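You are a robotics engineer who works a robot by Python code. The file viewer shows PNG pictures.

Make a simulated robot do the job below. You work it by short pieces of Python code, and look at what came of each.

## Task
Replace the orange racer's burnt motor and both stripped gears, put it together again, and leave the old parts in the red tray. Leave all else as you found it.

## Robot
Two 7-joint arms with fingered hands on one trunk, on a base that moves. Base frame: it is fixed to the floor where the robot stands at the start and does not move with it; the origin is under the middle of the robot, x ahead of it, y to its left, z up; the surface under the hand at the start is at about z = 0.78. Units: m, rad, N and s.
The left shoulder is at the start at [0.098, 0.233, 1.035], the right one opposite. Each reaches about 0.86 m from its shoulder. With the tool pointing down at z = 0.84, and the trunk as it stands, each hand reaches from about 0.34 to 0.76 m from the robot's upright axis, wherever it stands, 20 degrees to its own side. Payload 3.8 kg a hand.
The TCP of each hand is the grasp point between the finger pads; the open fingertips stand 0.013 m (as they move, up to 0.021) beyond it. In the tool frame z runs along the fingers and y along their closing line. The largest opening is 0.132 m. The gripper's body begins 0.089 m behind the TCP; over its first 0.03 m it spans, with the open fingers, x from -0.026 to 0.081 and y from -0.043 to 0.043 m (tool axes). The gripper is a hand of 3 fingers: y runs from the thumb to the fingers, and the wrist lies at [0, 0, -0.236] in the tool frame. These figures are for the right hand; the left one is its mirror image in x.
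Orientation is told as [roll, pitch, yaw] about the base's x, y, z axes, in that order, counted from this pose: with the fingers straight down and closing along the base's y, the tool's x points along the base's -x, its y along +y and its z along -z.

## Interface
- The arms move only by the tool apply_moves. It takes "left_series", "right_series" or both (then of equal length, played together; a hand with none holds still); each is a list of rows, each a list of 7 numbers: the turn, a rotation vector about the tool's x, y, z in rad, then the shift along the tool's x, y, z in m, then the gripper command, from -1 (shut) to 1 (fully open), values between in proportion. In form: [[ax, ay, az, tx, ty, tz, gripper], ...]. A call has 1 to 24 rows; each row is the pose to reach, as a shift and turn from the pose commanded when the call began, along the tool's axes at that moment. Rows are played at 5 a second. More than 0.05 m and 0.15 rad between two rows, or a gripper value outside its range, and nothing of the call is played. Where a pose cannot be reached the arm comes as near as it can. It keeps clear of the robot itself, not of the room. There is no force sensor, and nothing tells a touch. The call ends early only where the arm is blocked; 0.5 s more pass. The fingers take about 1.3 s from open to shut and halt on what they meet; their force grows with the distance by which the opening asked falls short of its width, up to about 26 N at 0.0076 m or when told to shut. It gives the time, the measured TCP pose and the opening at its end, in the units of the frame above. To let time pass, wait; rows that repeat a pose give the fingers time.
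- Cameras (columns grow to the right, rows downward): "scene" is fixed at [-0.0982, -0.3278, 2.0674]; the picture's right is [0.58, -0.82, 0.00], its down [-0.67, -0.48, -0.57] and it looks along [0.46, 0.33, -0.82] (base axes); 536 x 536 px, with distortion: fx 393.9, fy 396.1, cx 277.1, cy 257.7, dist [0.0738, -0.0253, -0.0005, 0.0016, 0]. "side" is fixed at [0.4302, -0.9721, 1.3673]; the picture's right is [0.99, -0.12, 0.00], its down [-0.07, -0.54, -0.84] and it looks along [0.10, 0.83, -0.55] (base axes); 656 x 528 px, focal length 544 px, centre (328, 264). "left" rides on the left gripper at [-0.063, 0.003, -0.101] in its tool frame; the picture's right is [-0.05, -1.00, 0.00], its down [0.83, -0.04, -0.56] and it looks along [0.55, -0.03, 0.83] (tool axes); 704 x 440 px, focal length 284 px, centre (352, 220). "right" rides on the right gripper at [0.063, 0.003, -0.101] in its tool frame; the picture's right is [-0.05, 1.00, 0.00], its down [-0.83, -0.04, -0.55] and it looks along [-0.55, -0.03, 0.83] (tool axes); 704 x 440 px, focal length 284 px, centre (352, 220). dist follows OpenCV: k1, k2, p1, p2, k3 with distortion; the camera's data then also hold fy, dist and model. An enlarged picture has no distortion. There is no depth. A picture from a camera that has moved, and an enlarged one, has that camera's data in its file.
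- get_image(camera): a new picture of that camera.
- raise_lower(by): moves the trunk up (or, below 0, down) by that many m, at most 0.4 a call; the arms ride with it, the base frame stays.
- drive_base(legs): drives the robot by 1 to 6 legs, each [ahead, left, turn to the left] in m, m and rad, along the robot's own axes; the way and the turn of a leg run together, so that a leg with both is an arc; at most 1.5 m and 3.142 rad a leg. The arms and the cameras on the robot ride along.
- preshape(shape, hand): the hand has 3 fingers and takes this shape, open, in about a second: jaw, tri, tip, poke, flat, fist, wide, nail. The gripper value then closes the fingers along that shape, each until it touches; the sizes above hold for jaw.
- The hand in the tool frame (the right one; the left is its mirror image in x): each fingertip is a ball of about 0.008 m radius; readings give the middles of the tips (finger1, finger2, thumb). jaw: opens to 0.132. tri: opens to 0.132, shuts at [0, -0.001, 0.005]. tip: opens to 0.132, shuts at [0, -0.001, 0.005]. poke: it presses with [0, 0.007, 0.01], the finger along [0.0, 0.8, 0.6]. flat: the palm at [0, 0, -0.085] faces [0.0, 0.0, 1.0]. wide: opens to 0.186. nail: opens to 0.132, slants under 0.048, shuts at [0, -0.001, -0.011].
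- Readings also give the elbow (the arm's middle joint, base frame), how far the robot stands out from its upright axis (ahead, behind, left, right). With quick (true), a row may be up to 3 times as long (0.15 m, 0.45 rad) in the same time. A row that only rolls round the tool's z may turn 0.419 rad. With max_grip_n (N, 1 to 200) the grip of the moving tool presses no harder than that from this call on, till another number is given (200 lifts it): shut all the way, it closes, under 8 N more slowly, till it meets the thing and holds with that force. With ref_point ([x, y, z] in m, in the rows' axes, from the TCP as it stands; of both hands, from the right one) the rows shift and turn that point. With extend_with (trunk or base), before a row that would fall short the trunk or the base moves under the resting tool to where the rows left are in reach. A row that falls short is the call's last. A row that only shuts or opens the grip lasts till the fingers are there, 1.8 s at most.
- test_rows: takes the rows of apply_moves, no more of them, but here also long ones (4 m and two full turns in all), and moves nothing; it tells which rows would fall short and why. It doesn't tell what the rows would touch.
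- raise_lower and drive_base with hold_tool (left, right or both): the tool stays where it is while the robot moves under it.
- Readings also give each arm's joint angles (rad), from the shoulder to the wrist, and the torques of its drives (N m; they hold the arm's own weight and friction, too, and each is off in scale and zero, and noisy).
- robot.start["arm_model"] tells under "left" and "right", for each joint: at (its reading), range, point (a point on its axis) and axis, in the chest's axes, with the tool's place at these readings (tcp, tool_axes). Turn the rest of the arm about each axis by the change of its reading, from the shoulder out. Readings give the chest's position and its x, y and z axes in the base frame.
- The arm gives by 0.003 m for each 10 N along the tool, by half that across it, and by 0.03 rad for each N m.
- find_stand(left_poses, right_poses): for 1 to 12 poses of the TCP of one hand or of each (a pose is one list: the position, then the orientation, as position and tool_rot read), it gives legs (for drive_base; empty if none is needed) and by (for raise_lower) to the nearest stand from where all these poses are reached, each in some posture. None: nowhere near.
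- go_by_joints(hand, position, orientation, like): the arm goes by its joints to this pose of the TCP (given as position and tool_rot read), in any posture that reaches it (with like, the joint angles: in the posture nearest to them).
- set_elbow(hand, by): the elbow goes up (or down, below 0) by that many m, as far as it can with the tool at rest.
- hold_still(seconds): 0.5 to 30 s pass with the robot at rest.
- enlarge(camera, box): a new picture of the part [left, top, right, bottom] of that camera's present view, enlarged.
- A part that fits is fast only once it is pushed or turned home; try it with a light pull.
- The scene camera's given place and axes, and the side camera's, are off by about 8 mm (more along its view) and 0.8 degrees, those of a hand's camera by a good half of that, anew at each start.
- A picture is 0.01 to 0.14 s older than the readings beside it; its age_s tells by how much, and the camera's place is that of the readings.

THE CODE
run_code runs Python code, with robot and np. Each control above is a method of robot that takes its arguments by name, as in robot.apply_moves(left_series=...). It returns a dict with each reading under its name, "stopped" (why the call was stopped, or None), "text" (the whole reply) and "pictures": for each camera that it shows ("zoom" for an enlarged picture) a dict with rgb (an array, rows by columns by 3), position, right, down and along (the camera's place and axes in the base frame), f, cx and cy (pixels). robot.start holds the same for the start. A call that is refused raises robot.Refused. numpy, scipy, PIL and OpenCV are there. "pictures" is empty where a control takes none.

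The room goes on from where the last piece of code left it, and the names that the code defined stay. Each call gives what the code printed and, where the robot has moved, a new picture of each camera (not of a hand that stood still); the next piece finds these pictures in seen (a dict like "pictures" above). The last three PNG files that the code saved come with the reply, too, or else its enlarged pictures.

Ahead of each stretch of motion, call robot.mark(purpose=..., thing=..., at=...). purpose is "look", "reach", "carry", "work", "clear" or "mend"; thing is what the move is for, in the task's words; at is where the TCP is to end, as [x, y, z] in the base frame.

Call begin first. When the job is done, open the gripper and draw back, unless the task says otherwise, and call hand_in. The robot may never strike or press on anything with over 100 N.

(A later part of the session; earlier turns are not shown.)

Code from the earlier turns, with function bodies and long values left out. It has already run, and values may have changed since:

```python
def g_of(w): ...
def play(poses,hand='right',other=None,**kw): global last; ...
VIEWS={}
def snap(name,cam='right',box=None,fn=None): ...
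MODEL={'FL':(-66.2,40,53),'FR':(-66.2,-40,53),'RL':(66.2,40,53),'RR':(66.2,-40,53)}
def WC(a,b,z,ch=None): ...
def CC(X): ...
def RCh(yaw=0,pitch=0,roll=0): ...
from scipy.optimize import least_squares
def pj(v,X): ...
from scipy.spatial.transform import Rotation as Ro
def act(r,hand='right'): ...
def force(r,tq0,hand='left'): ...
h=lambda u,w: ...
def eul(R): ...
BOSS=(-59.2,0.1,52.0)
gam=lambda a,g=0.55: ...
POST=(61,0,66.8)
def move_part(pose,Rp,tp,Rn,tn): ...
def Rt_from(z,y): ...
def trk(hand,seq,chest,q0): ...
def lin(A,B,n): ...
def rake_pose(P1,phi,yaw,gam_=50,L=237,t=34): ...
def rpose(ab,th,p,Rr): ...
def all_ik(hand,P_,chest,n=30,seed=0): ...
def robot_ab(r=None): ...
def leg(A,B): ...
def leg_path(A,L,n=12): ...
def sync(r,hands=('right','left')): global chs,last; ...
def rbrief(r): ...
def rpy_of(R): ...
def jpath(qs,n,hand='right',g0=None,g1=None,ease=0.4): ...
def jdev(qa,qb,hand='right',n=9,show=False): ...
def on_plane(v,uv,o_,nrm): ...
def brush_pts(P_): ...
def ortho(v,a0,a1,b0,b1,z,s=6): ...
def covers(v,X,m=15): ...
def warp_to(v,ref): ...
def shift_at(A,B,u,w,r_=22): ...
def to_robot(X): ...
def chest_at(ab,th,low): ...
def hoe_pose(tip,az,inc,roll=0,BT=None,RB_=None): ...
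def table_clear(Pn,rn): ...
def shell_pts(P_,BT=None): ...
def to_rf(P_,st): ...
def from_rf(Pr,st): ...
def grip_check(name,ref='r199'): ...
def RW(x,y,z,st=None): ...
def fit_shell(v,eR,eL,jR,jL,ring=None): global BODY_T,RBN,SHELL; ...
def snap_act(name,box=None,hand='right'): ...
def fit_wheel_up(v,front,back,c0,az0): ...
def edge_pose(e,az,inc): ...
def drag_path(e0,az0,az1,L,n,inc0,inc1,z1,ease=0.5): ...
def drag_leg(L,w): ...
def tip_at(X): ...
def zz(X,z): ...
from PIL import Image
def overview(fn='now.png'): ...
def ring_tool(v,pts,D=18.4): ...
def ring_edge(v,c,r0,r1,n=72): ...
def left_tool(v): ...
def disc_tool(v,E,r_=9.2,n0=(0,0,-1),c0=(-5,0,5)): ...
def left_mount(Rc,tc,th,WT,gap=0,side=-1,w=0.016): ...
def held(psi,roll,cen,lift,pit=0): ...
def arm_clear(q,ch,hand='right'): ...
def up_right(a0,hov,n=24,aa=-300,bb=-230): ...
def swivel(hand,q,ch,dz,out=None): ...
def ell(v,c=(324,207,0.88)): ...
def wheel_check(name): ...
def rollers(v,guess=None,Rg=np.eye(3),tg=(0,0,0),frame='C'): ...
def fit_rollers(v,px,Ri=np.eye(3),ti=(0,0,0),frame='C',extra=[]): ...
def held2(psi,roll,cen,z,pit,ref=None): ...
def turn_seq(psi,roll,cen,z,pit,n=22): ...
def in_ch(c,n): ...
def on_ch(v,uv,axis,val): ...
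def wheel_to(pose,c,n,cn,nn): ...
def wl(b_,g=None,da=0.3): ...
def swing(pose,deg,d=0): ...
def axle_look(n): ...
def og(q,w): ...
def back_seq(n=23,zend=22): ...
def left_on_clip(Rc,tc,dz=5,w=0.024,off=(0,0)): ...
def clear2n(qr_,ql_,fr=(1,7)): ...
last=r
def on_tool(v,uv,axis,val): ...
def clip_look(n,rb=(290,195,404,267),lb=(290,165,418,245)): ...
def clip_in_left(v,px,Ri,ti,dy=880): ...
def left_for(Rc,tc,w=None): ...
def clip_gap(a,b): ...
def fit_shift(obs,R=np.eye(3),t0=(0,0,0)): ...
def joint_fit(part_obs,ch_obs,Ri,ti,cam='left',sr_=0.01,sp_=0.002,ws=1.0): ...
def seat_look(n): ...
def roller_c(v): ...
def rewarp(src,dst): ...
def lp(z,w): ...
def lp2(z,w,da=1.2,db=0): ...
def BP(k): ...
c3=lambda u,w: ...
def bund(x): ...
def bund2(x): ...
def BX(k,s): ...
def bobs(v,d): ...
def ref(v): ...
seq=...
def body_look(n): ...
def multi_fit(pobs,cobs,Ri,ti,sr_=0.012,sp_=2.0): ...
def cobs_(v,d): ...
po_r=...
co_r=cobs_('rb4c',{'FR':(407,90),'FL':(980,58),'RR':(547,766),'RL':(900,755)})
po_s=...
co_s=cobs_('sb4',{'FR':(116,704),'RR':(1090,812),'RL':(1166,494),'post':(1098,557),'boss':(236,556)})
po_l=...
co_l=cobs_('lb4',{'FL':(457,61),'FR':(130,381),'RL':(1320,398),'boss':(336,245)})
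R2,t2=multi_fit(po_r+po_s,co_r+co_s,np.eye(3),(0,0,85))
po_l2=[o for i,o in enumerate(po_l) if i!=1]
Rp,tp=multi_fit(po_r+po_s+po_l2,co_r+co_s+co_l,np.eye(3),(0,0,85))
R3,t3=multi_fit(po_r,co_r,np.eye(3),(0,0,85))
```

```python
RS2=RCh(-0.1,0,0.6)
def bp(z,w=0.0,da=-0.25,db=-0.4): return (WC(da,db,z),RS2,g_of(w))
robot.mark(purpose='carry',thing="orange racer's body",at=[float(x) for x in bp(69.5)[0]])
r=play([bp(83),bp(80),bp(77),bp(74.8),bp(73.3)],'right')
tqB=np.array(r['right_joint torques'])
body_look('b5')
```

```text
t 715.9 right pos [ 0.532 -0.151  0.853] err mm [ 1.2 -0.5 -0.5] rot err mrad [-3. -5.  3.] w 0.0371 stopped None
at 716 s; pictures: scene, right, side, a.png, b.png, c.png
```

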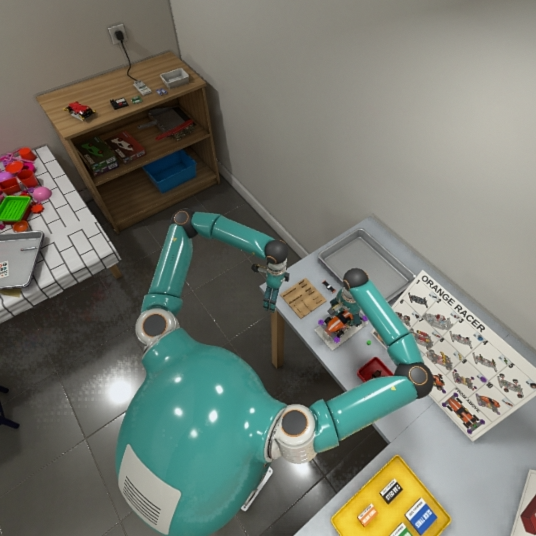

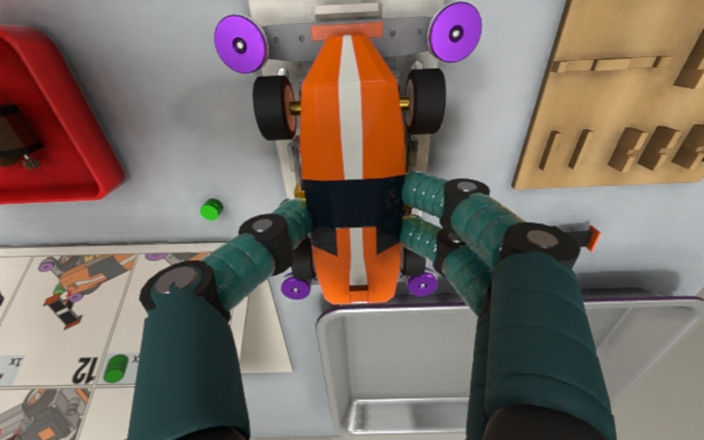

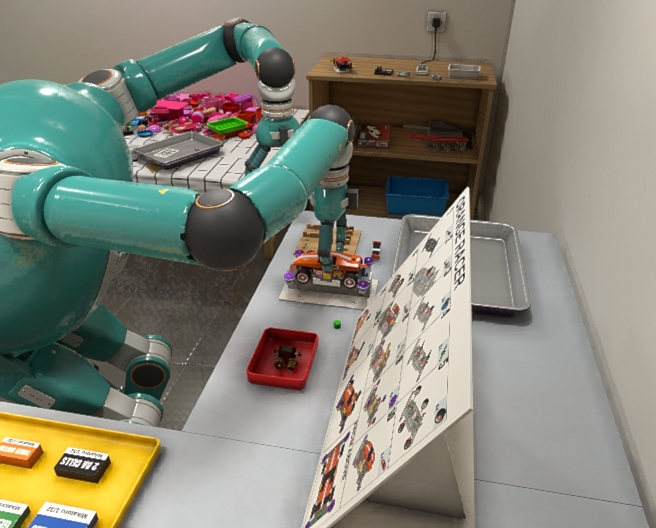

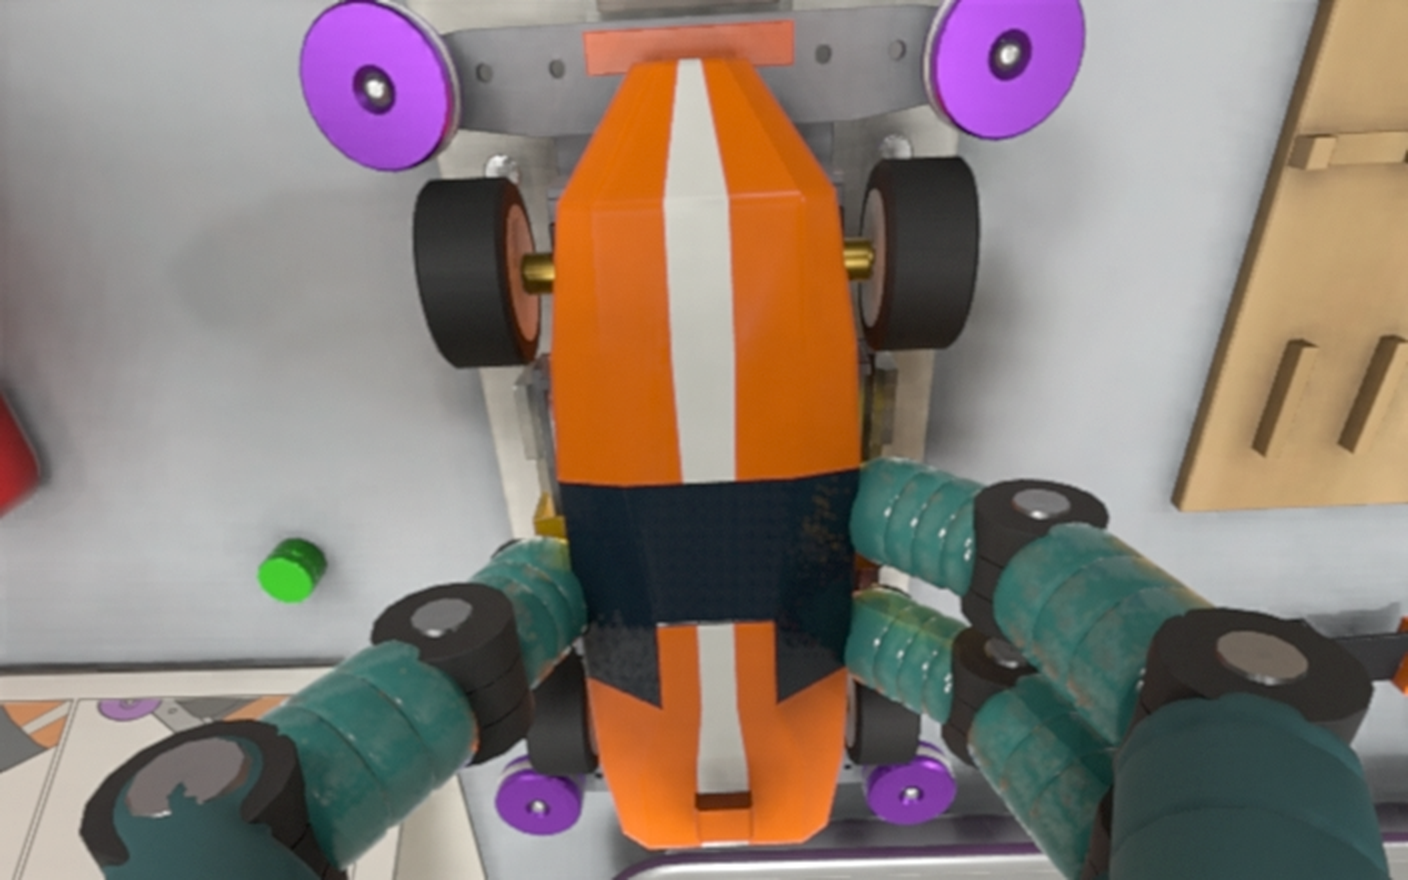

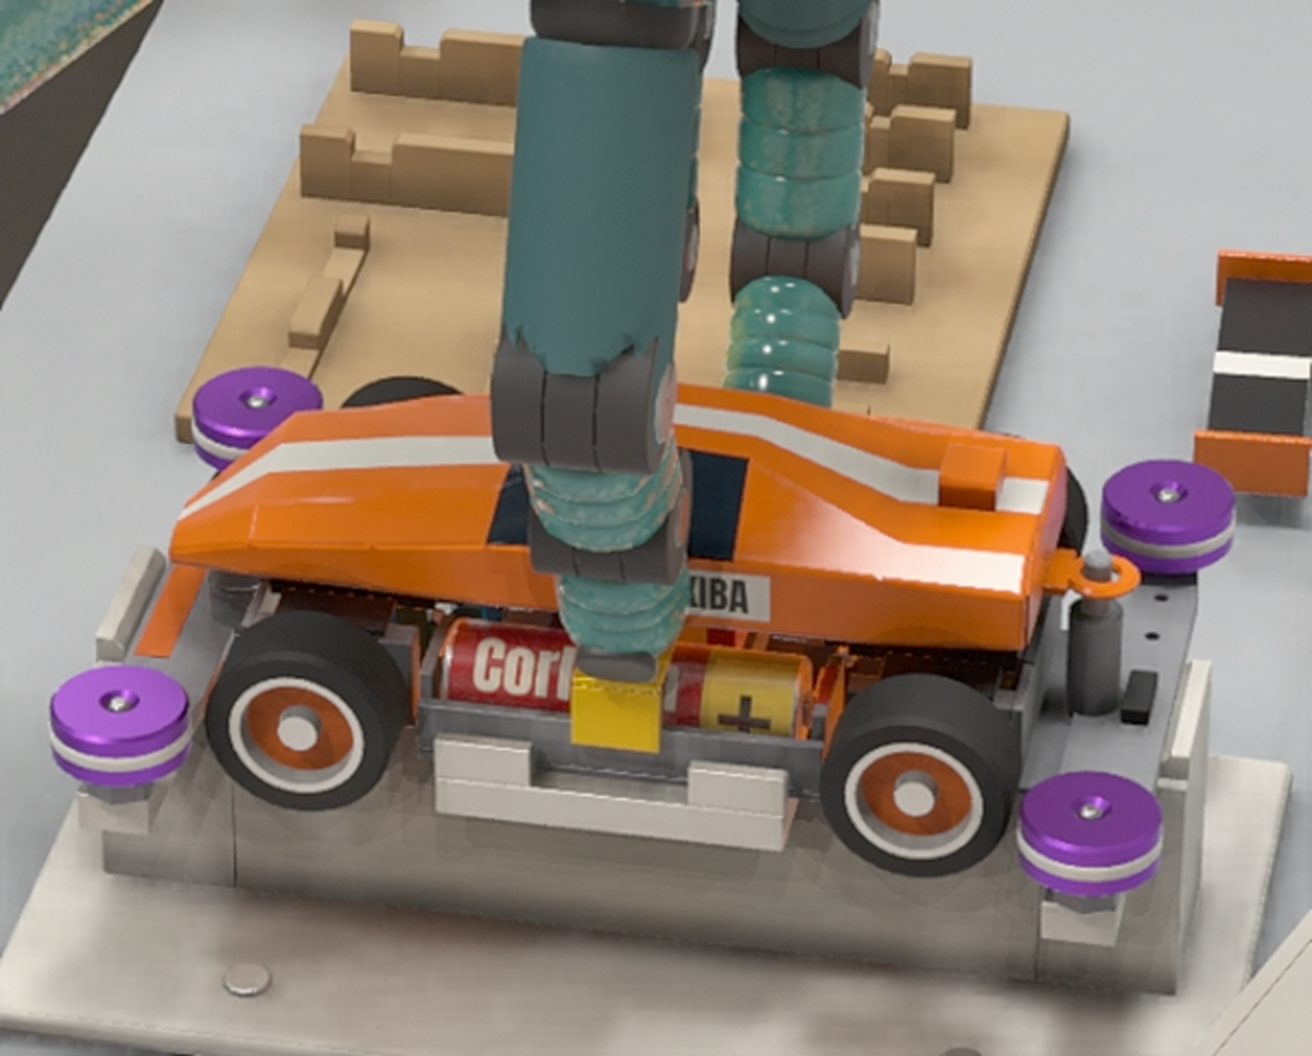

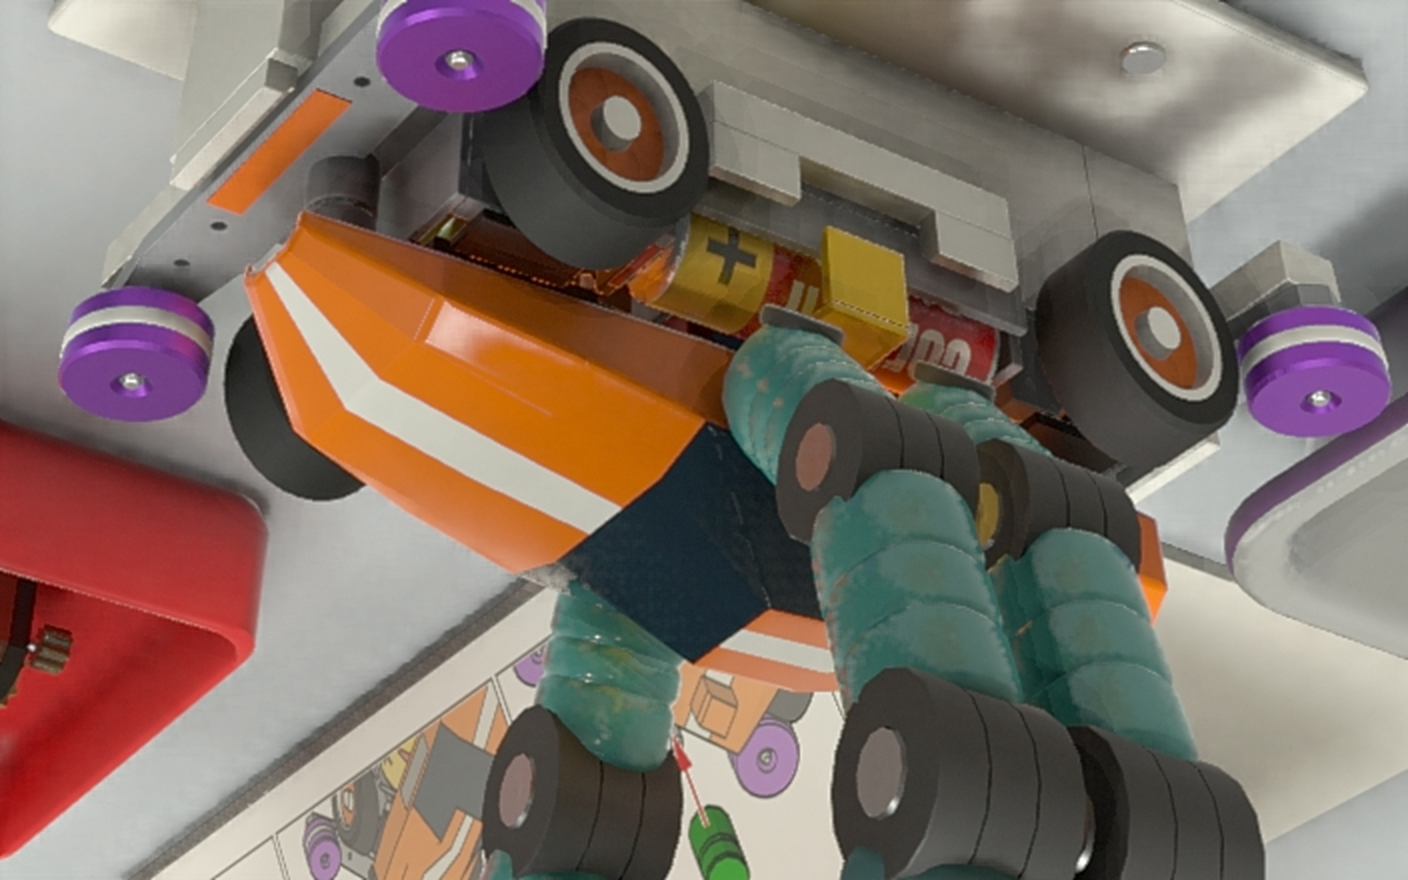

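```python
po_r5=[('rb5c',)+o[1:] for o in po_r]
co_r=cobs_('rb5c',{'FR':(375,89),'FL':(1010,54),'RR':(538,806),'RL':(911,793)})
po_s=bobs('sb5',{('nose',-1):(172,548),('noseS',-1):(180,519),('winF',-1):(489,544),('winR',-1):(733,560),('roofR',-1):(748,459),('ring',0):(1103,575),('rearT',-1):(1028,594),('rearB',-1):(1028,649),('stubF',-1):(939,505)})
co_s=cobs_('sb5',{'FR':(116,704),'FL':(256,400),'RR':(1090,812),'RL':(1166,494),'post':(1098,557)})
po_l=bobs('lb5',{('winF',1):(707,421),('winS',1):(623,509),('winS',-1):(601,535),('roofF',1):(770,608),('roofF',-1):(693,664),('j1S',1):(379,380),('j1S',-1):(344,408)})
co_l=cobs_('lb5',{'FL':(458,61),'FR':(130,381),'RL':(1320,398)})
Rp,tp=multi_fit(po_r5+po_s+po_l,co_r+co_s+co_l,np.eye(3),(0,0,73))
print('pin',np.round(tp+Rp@np.array([-59.2,0,52-69.2]),2),'ring',np.round(tp+Rp@np.array([61,0,60.5-69.2]),2))
print(CC(np.array(last['right_position'])),eul(act(last)[1]))
```

```text
t [ 0.7   0.36 73.01] zyx [ 0.09 -0.21 -0.52] rms 0.81 res [1, 0, 0, 0, 0, 0, 0, 0, 0, 1, 0, 1, -1, 0, -1, 0, 1, 0, 0, 0, 1, 0, 0, 0, 1, 1, 0, 1, 0, 0, 0, 0, 0, 0, 1, -1, -1, 0, -1, 0, 0, 0, 1, 0, 1, 0, 0, -1, -2, 1, -2, 0, 1, 0, 0, 1, 1, -1, -4, -1, 1, 0, 1, 0, 0, 0, 1, 1, 1, -1, -1, -1, 0, 0, 0, 0, 1, 0, 0, 0, 0, 0, 1, 0, -1, 1, -1, 0, 0, 0, 0, 0]
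   left [-0.05  0.09 -0.26] [ 0.16 -0.93 -1.46]
   right [ 0.05  0.06 -0.35] [-0.94 -0.43 -0.01]
   side [ 0.21  0.06 -0.15] [ 0.28 -0.18 -0.2 ]
pin [-58.43   0.12  55.6 ] ring [61.74  0.38 64.54]
[ 1.1 -0.5 72.8] [ 0.1 -0.3  0.5]
at 716 s; pictures: none, as the robot has not moved
```

```python
def bp(z,w=0.0,da=-0.95,db=-0.65): return (WC(da,db,z),RCh(-0.15,0.1,0.8),g_of(w))
robot.mark(purpose='work',thing="orange racer's body",at=[float(x) for x in bp(67.5)[0]])
r=play([bp(72.5),bp(71),bp(69.3),bp(67.5)],'right')
print(CC(np.array(r['right_position'])),eul(act(r)[1]),force(r,tqB,'right'))
body_look('b6')
```

```text
t 717.0 right pos [ 0.53  -0.149  0.849] err mm [0.5 0.9 1. ] rot err mrad [ 1. -1.  5.] w 0.0374 stopped None
[-0.8  0.4 68.5] [0.1 0.1 0.9] [-0.5  0.4 -3.5]
at 717 s; pictures: scene, right, side, a.png, b.png, c.png
```

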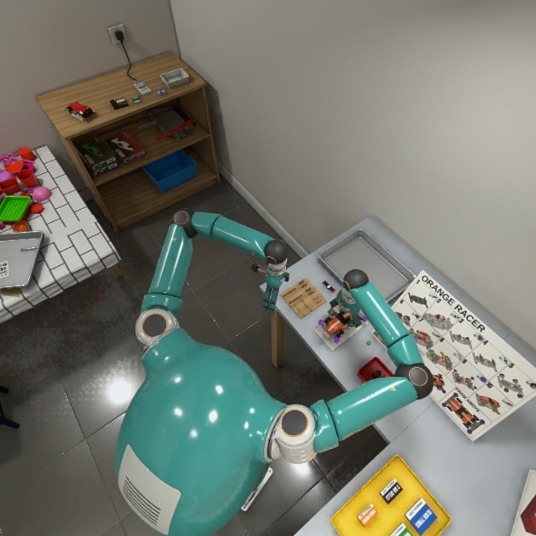

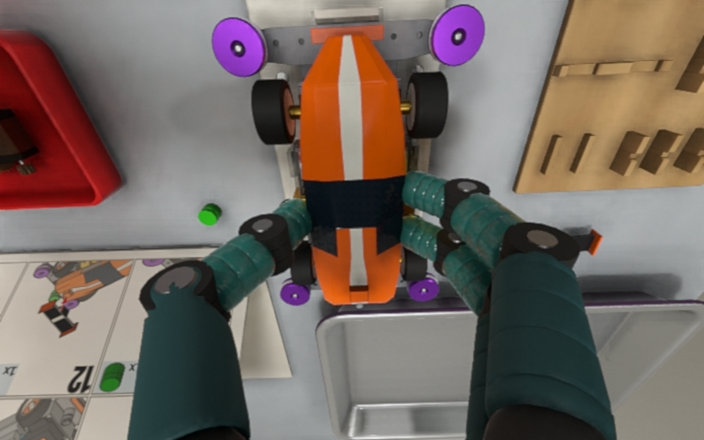

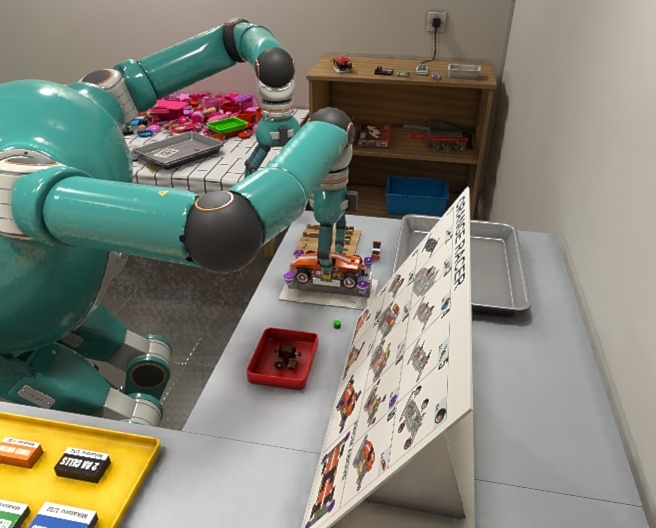

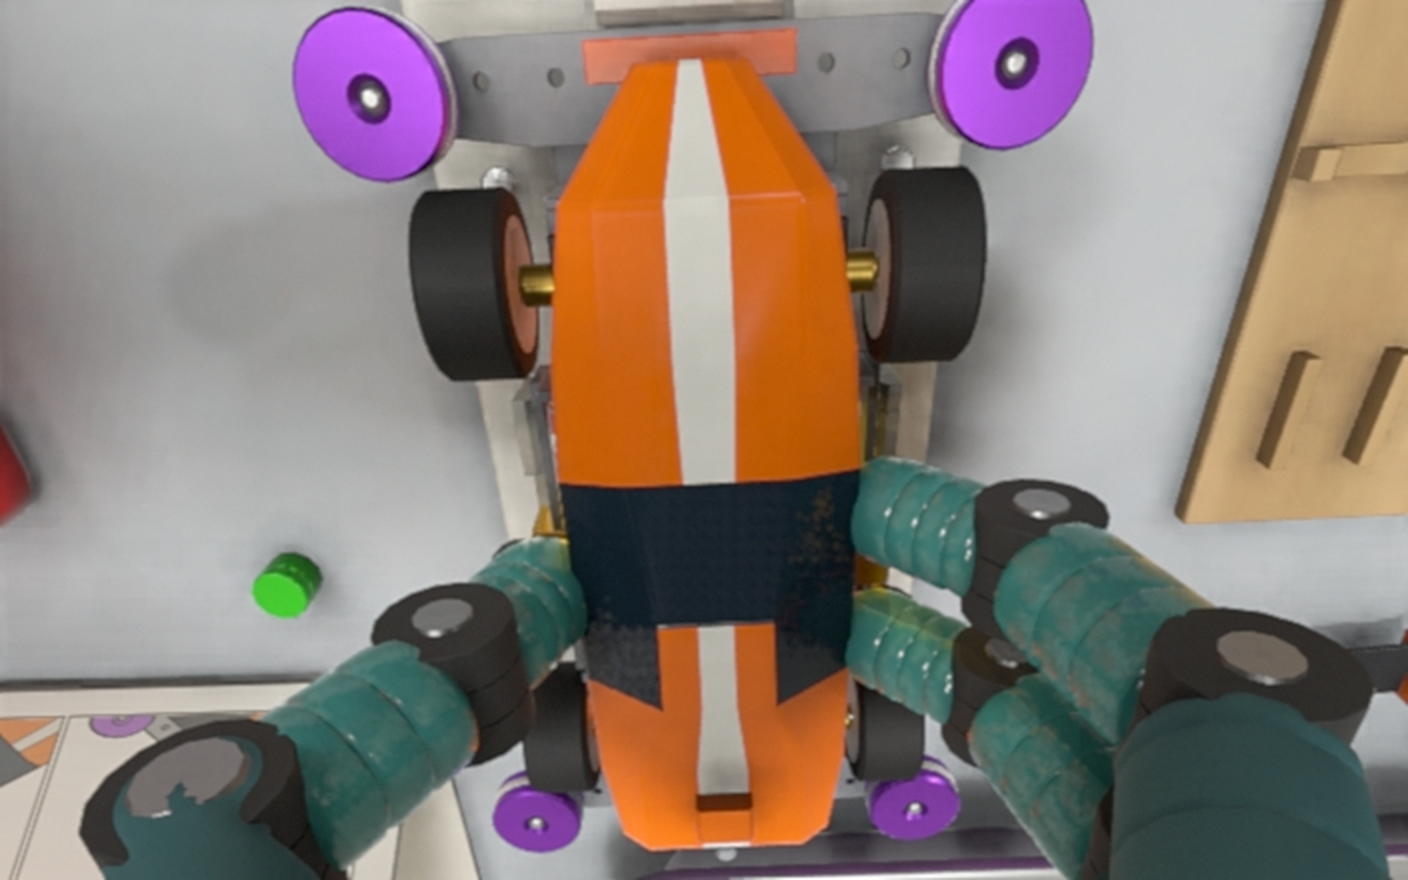

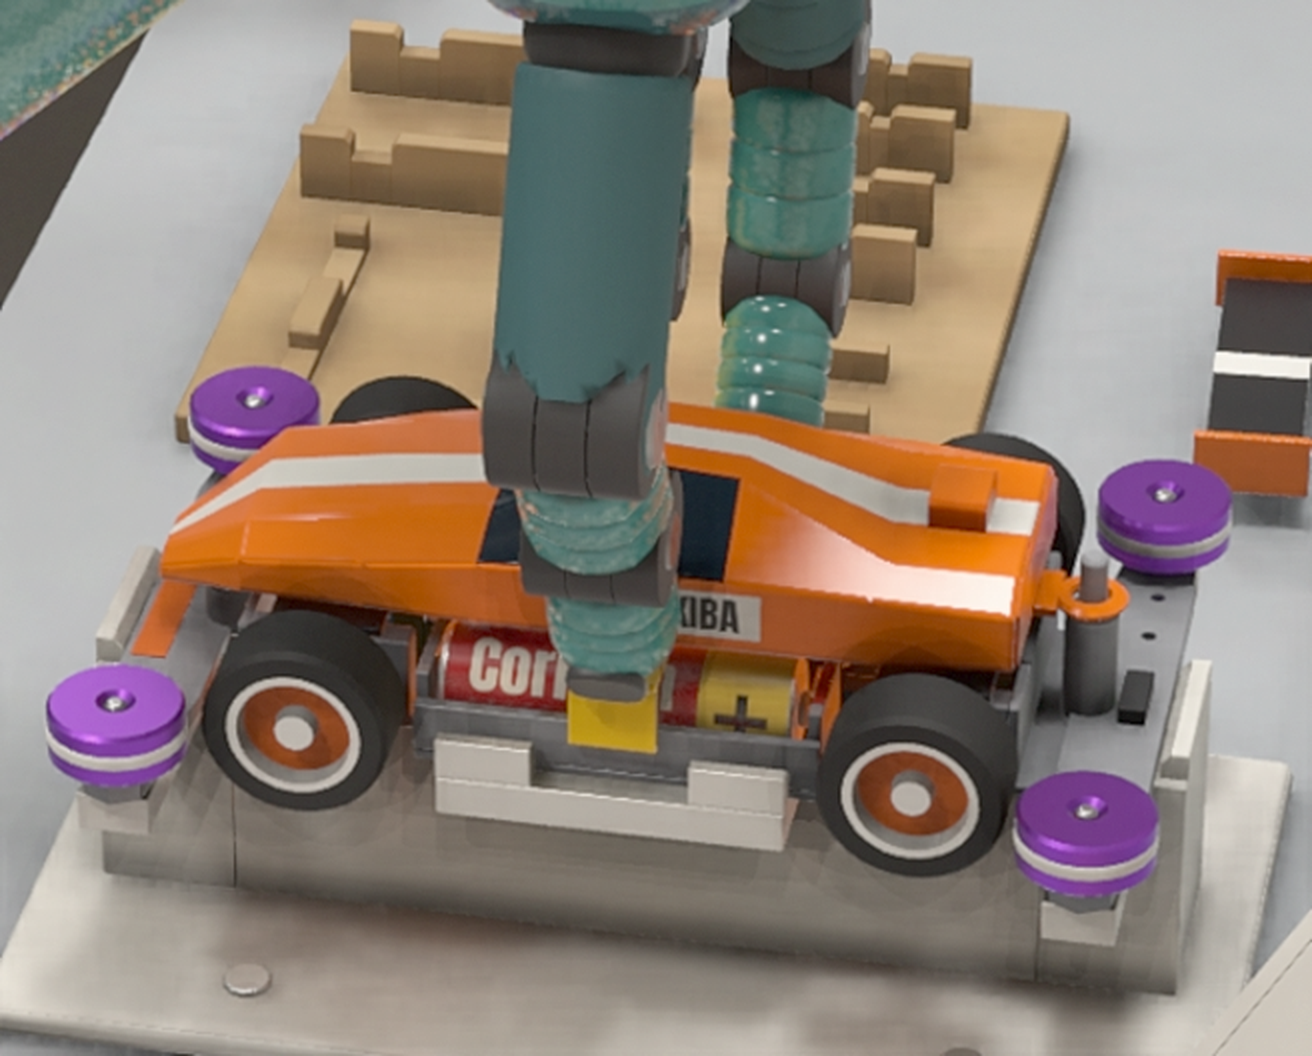

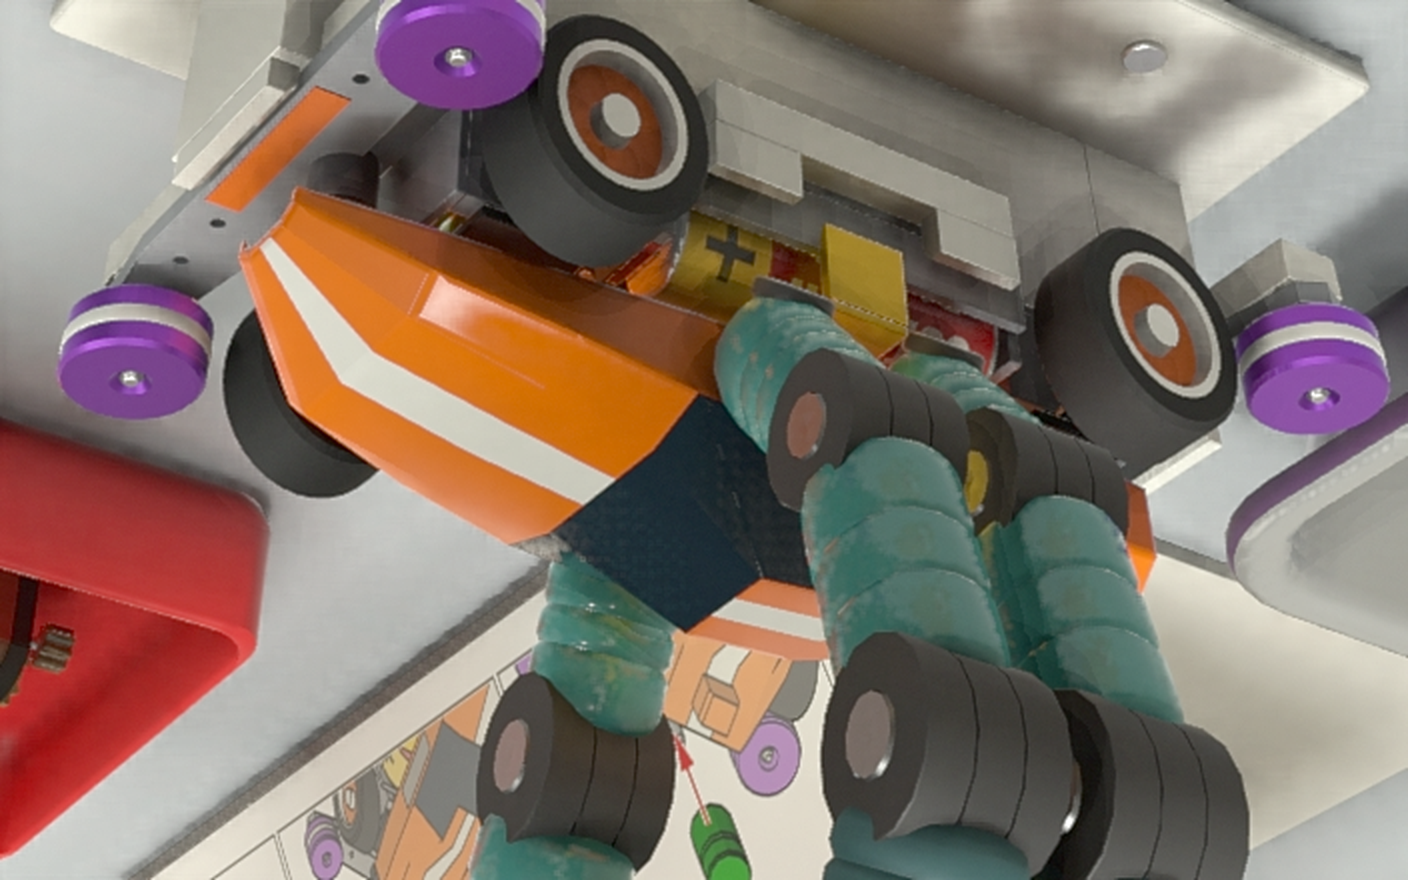

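```python
po_r=bobs('rb6c',{('nose',-1):(631,65),('nose',1):(747,59),('noseS',-1):(679,61),('noseS',1):(701,60),('j1S',-1):(664,201),('j1S',1):(728,198),('winF',-1):(561,485),('winF',1):(862,470),('winS',-1):(682,485),('winS',1):(735,483),('roofF',-1):(658,628),('roofF',1):(775,623),('roofR',-1):(662,710),('roofR',1):(779,705),('winR',-1):(590,680),('winR',1):(849,669),('stubF',-1):(697,796),('stubF',1):(752,795)})
co_r=cobs_('rb6c',{'FR':(369,98),'FL':(1017,62),'RR':(536,823),'RL':(914,809)})
po_s=bobs('sb6',{('nose',-1):(162,565),('noseS',-1):(170,535),('winF',-1):(479,562),('winR',-1):(724,581),('roofR',-1):(739,479),('ring',0):(1093,594),('rearT',-1):(1018,614),('rearB',-1):(1018,670),('stubF',-1):(929,524)})
co_s=cobs_('sb6',{'FR':(113,703),'FL':(254,399),'RR':(1087,812),'RL':(1163,494),'post':(1095,557)})
po_l=bobs('lb6',{('winF',1):(698,393),('winS',1):(614,479),('winS',-1):(592,505),('roofF',1):(761,578),('roofF',-1):(685,632),('j1S',1):(372,352),('j1S',-1):(337,381)})
co_l=cobs_('lb6',{'FL':(457,58),'FR':(129,378),'RL':(1319,395)})
Rp,tp=multi_fit(po_r+po_s+po_l,co_r+co_s+co_l,np.eye(3),(0,0,70))
print('pin',np.round(tp+Rp@np.array([-59.2,0,52-69.2]),2),'ring',np.round(tp+Rp@np.array([61,0,60.5-69.2]),2))
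```

```text
t [-0.12  0.14 69.99] zyx [ 0.21 -0.   -0.08] rms 0.76 res [1, 0, 0, -1, 0, 0, -1, 0, 0, 1, 0, 1, -1, 0, -1, 0, 1, 0, 0, 0, 0, 0, -1, 0, 0, 1, 0, 1, 0, 0, 0, 0, 0, 0, 0, -1, -1, 0, 0, 1, 0, 0, 1, -1, 1, 0, 0, -1, -2, 1, -2, 0, 1, 1, 0, 1, 2, -1, -4, -1, 1, 0, 0, 1, 0, 0, 1, 0, 1, -1, -1, 0, 0, 0, 0, 0, 1, 0, 0, 0, 0, 0, 1, 0, -1, 1, -1, 0, 0, 0, 0, 0]
   left [ 0.03  0.12 -0.28] [-0.48 -0.74 -1.37]
   right [-0.21 -0.13 -0.45] [-0.74 -0.47 -2.44]
   side [ 0.2   0.09 -0.19] [-0.07 -0.68  0.16]
pin [-59.32  -0.1   52.79] ring [60.88  0.35 61.29]
at 717 s; pictures: none, as the robot has not moved
```

```python
r=play([bp(66.4,da=-0.7),bp(65.4,da=-0.7)],'right')
print(CC(np.array(r['right_position'])),eul(act(r)[1]),force(r,tqB,'right'))
body_look('b7')
A=Image.fromarray(rewarp('s29','sb7')); B=Image.fromarray(VIEWS['sb7']['rgb']); Cc=Image.fromarray(VIEWS['sb6']['rgb'])
S=Image.new('RGB',(1800,900))
for i,im in enumerate((A,Cc,B)):
    S.paste(gam(np.array(im.crop((430,210,630,360))),0.7).resize((600,450),Image.LANCZOS),(600*i,0))
    S.paste(gam(np.array(im.crop((50,210,250,360))),0.7).resize((600,450),Image.LANCZOS),(600*i,450))
S.save('a.png')
```

```text
t 717.6 right pos [ 0.53  -0.15   0.848] err mm [0.4 0.8 2.6] rot err mrad [-1. -0.  5.] w 0.0374 stopped None
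[-0.5  0.2 68. ] [0.1 0.1 0.7] [-0.1  0.5 -5.7]
at 718 s; pictures: scene, side, b.png, c.png, a.png
```

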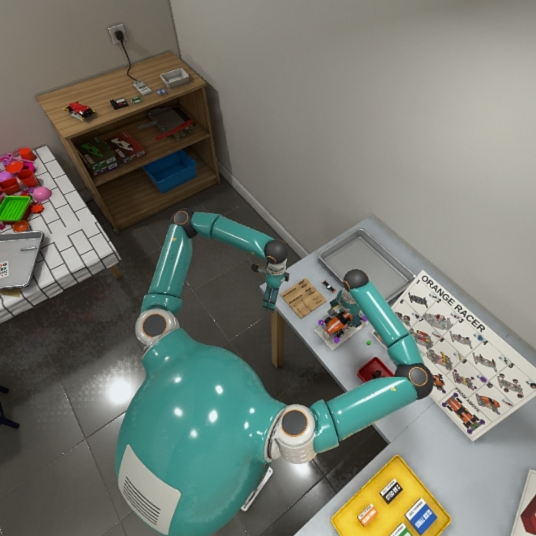

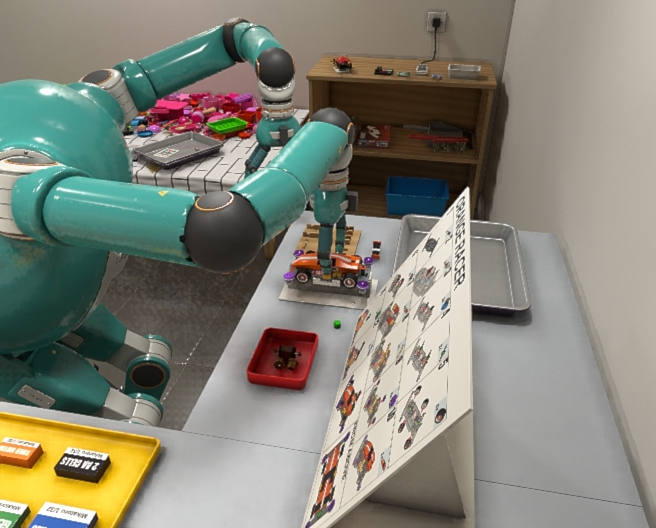

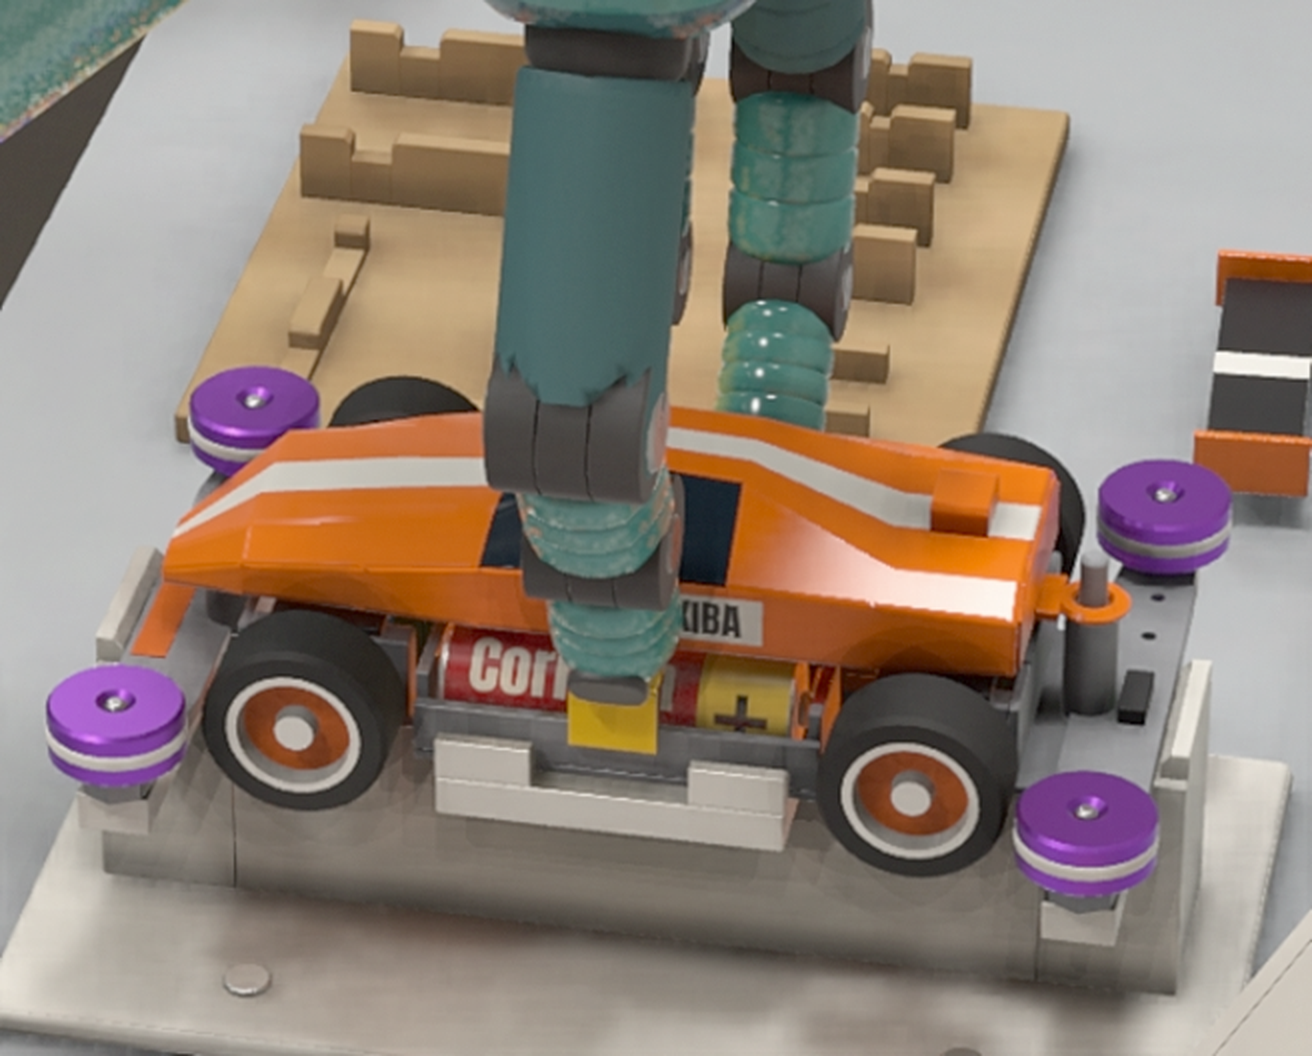

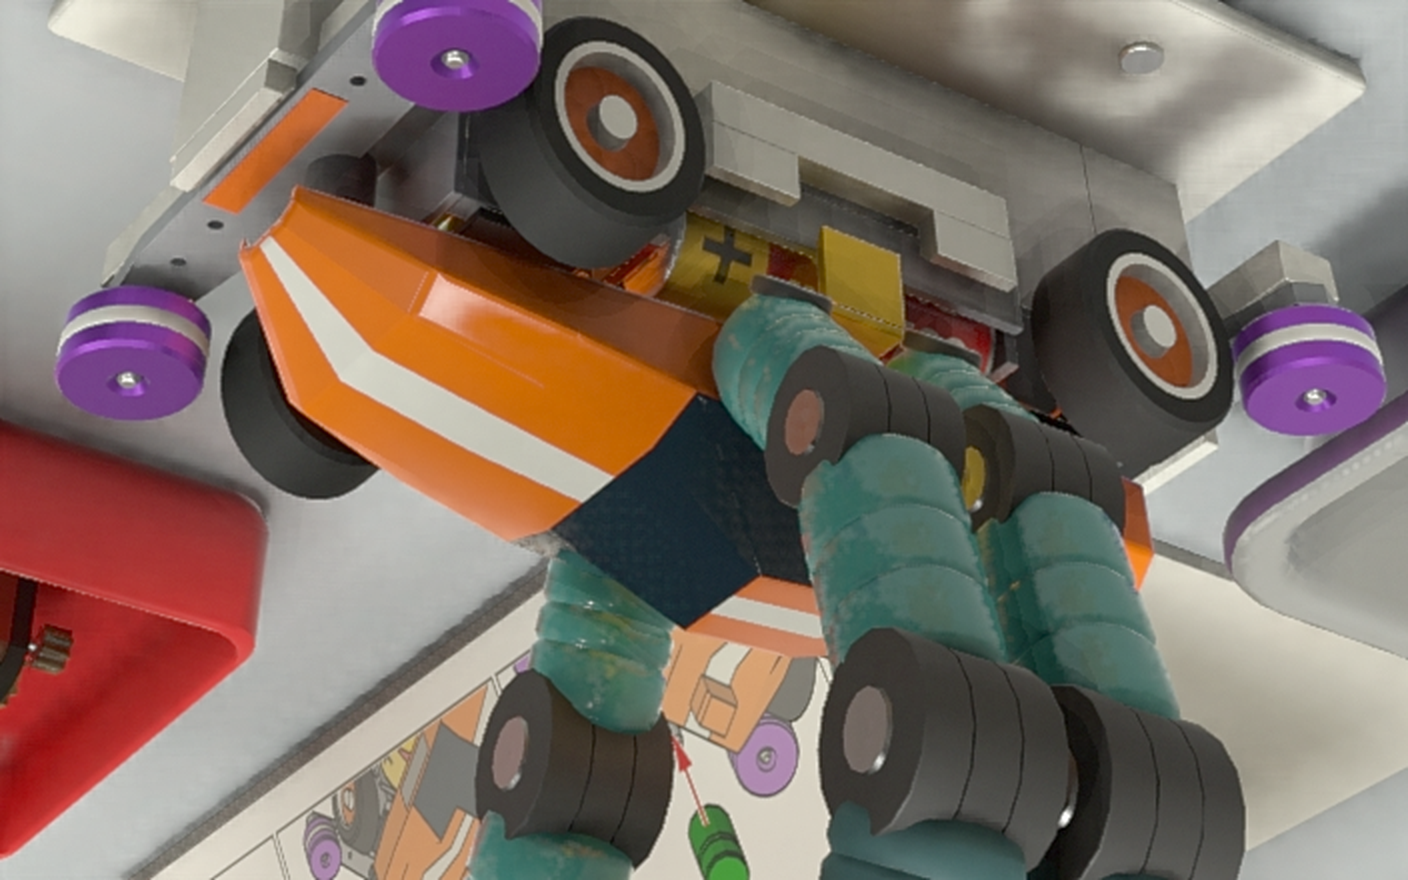

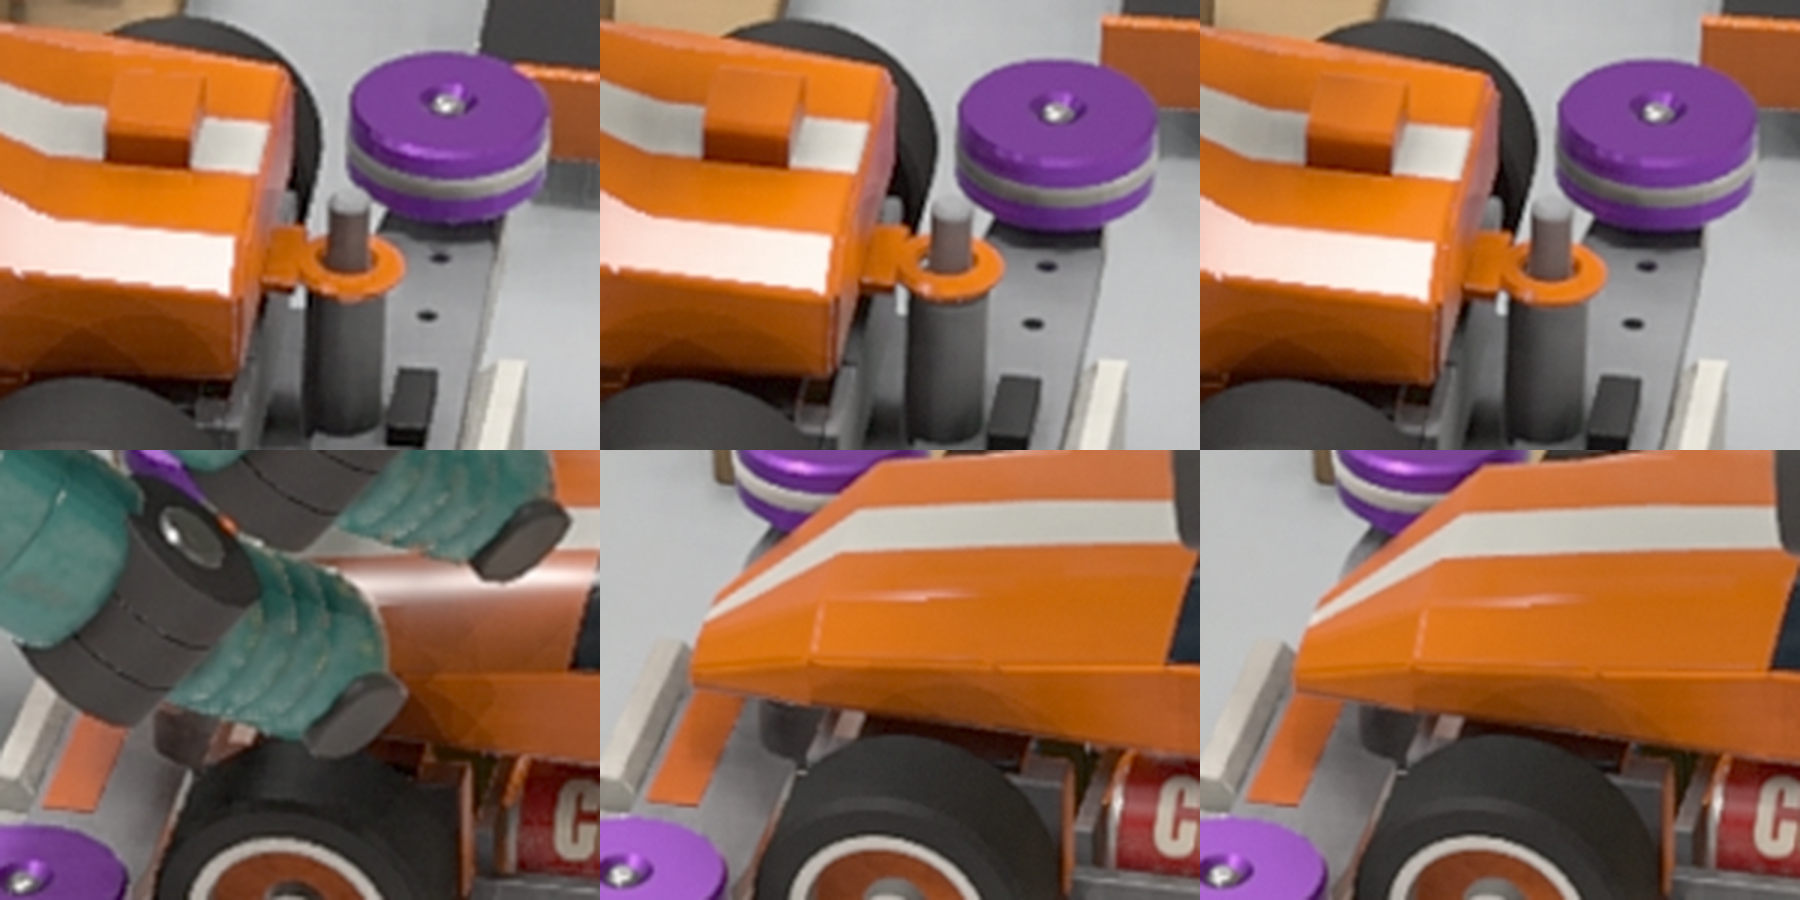

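```python
r=play([bp(68.3,da=-0.5,db=-0.3),bp(70.0,da=-0.4,db=-0.2),bp(71.3,da=-0.4,db=-0.2)],'right')
print(CC(np.array(r['right_position'])),eul(act(r)[1]),force(r,tqB,'right'))
body_look('b8')
```

```text
t 718.6 right pos [ 0.53  -0.15   0.849] err mm [-0.1  0.5 -2.7] rot err mrad [2. 3. 4.] w 0.0374 stopped None
[-0.6  0.2 68.6] [0.1 0.3 0.9] [-0.5 -1.3  2.8]
at 719 s; pictures: scene, side, a.png, b.png, c.png
```

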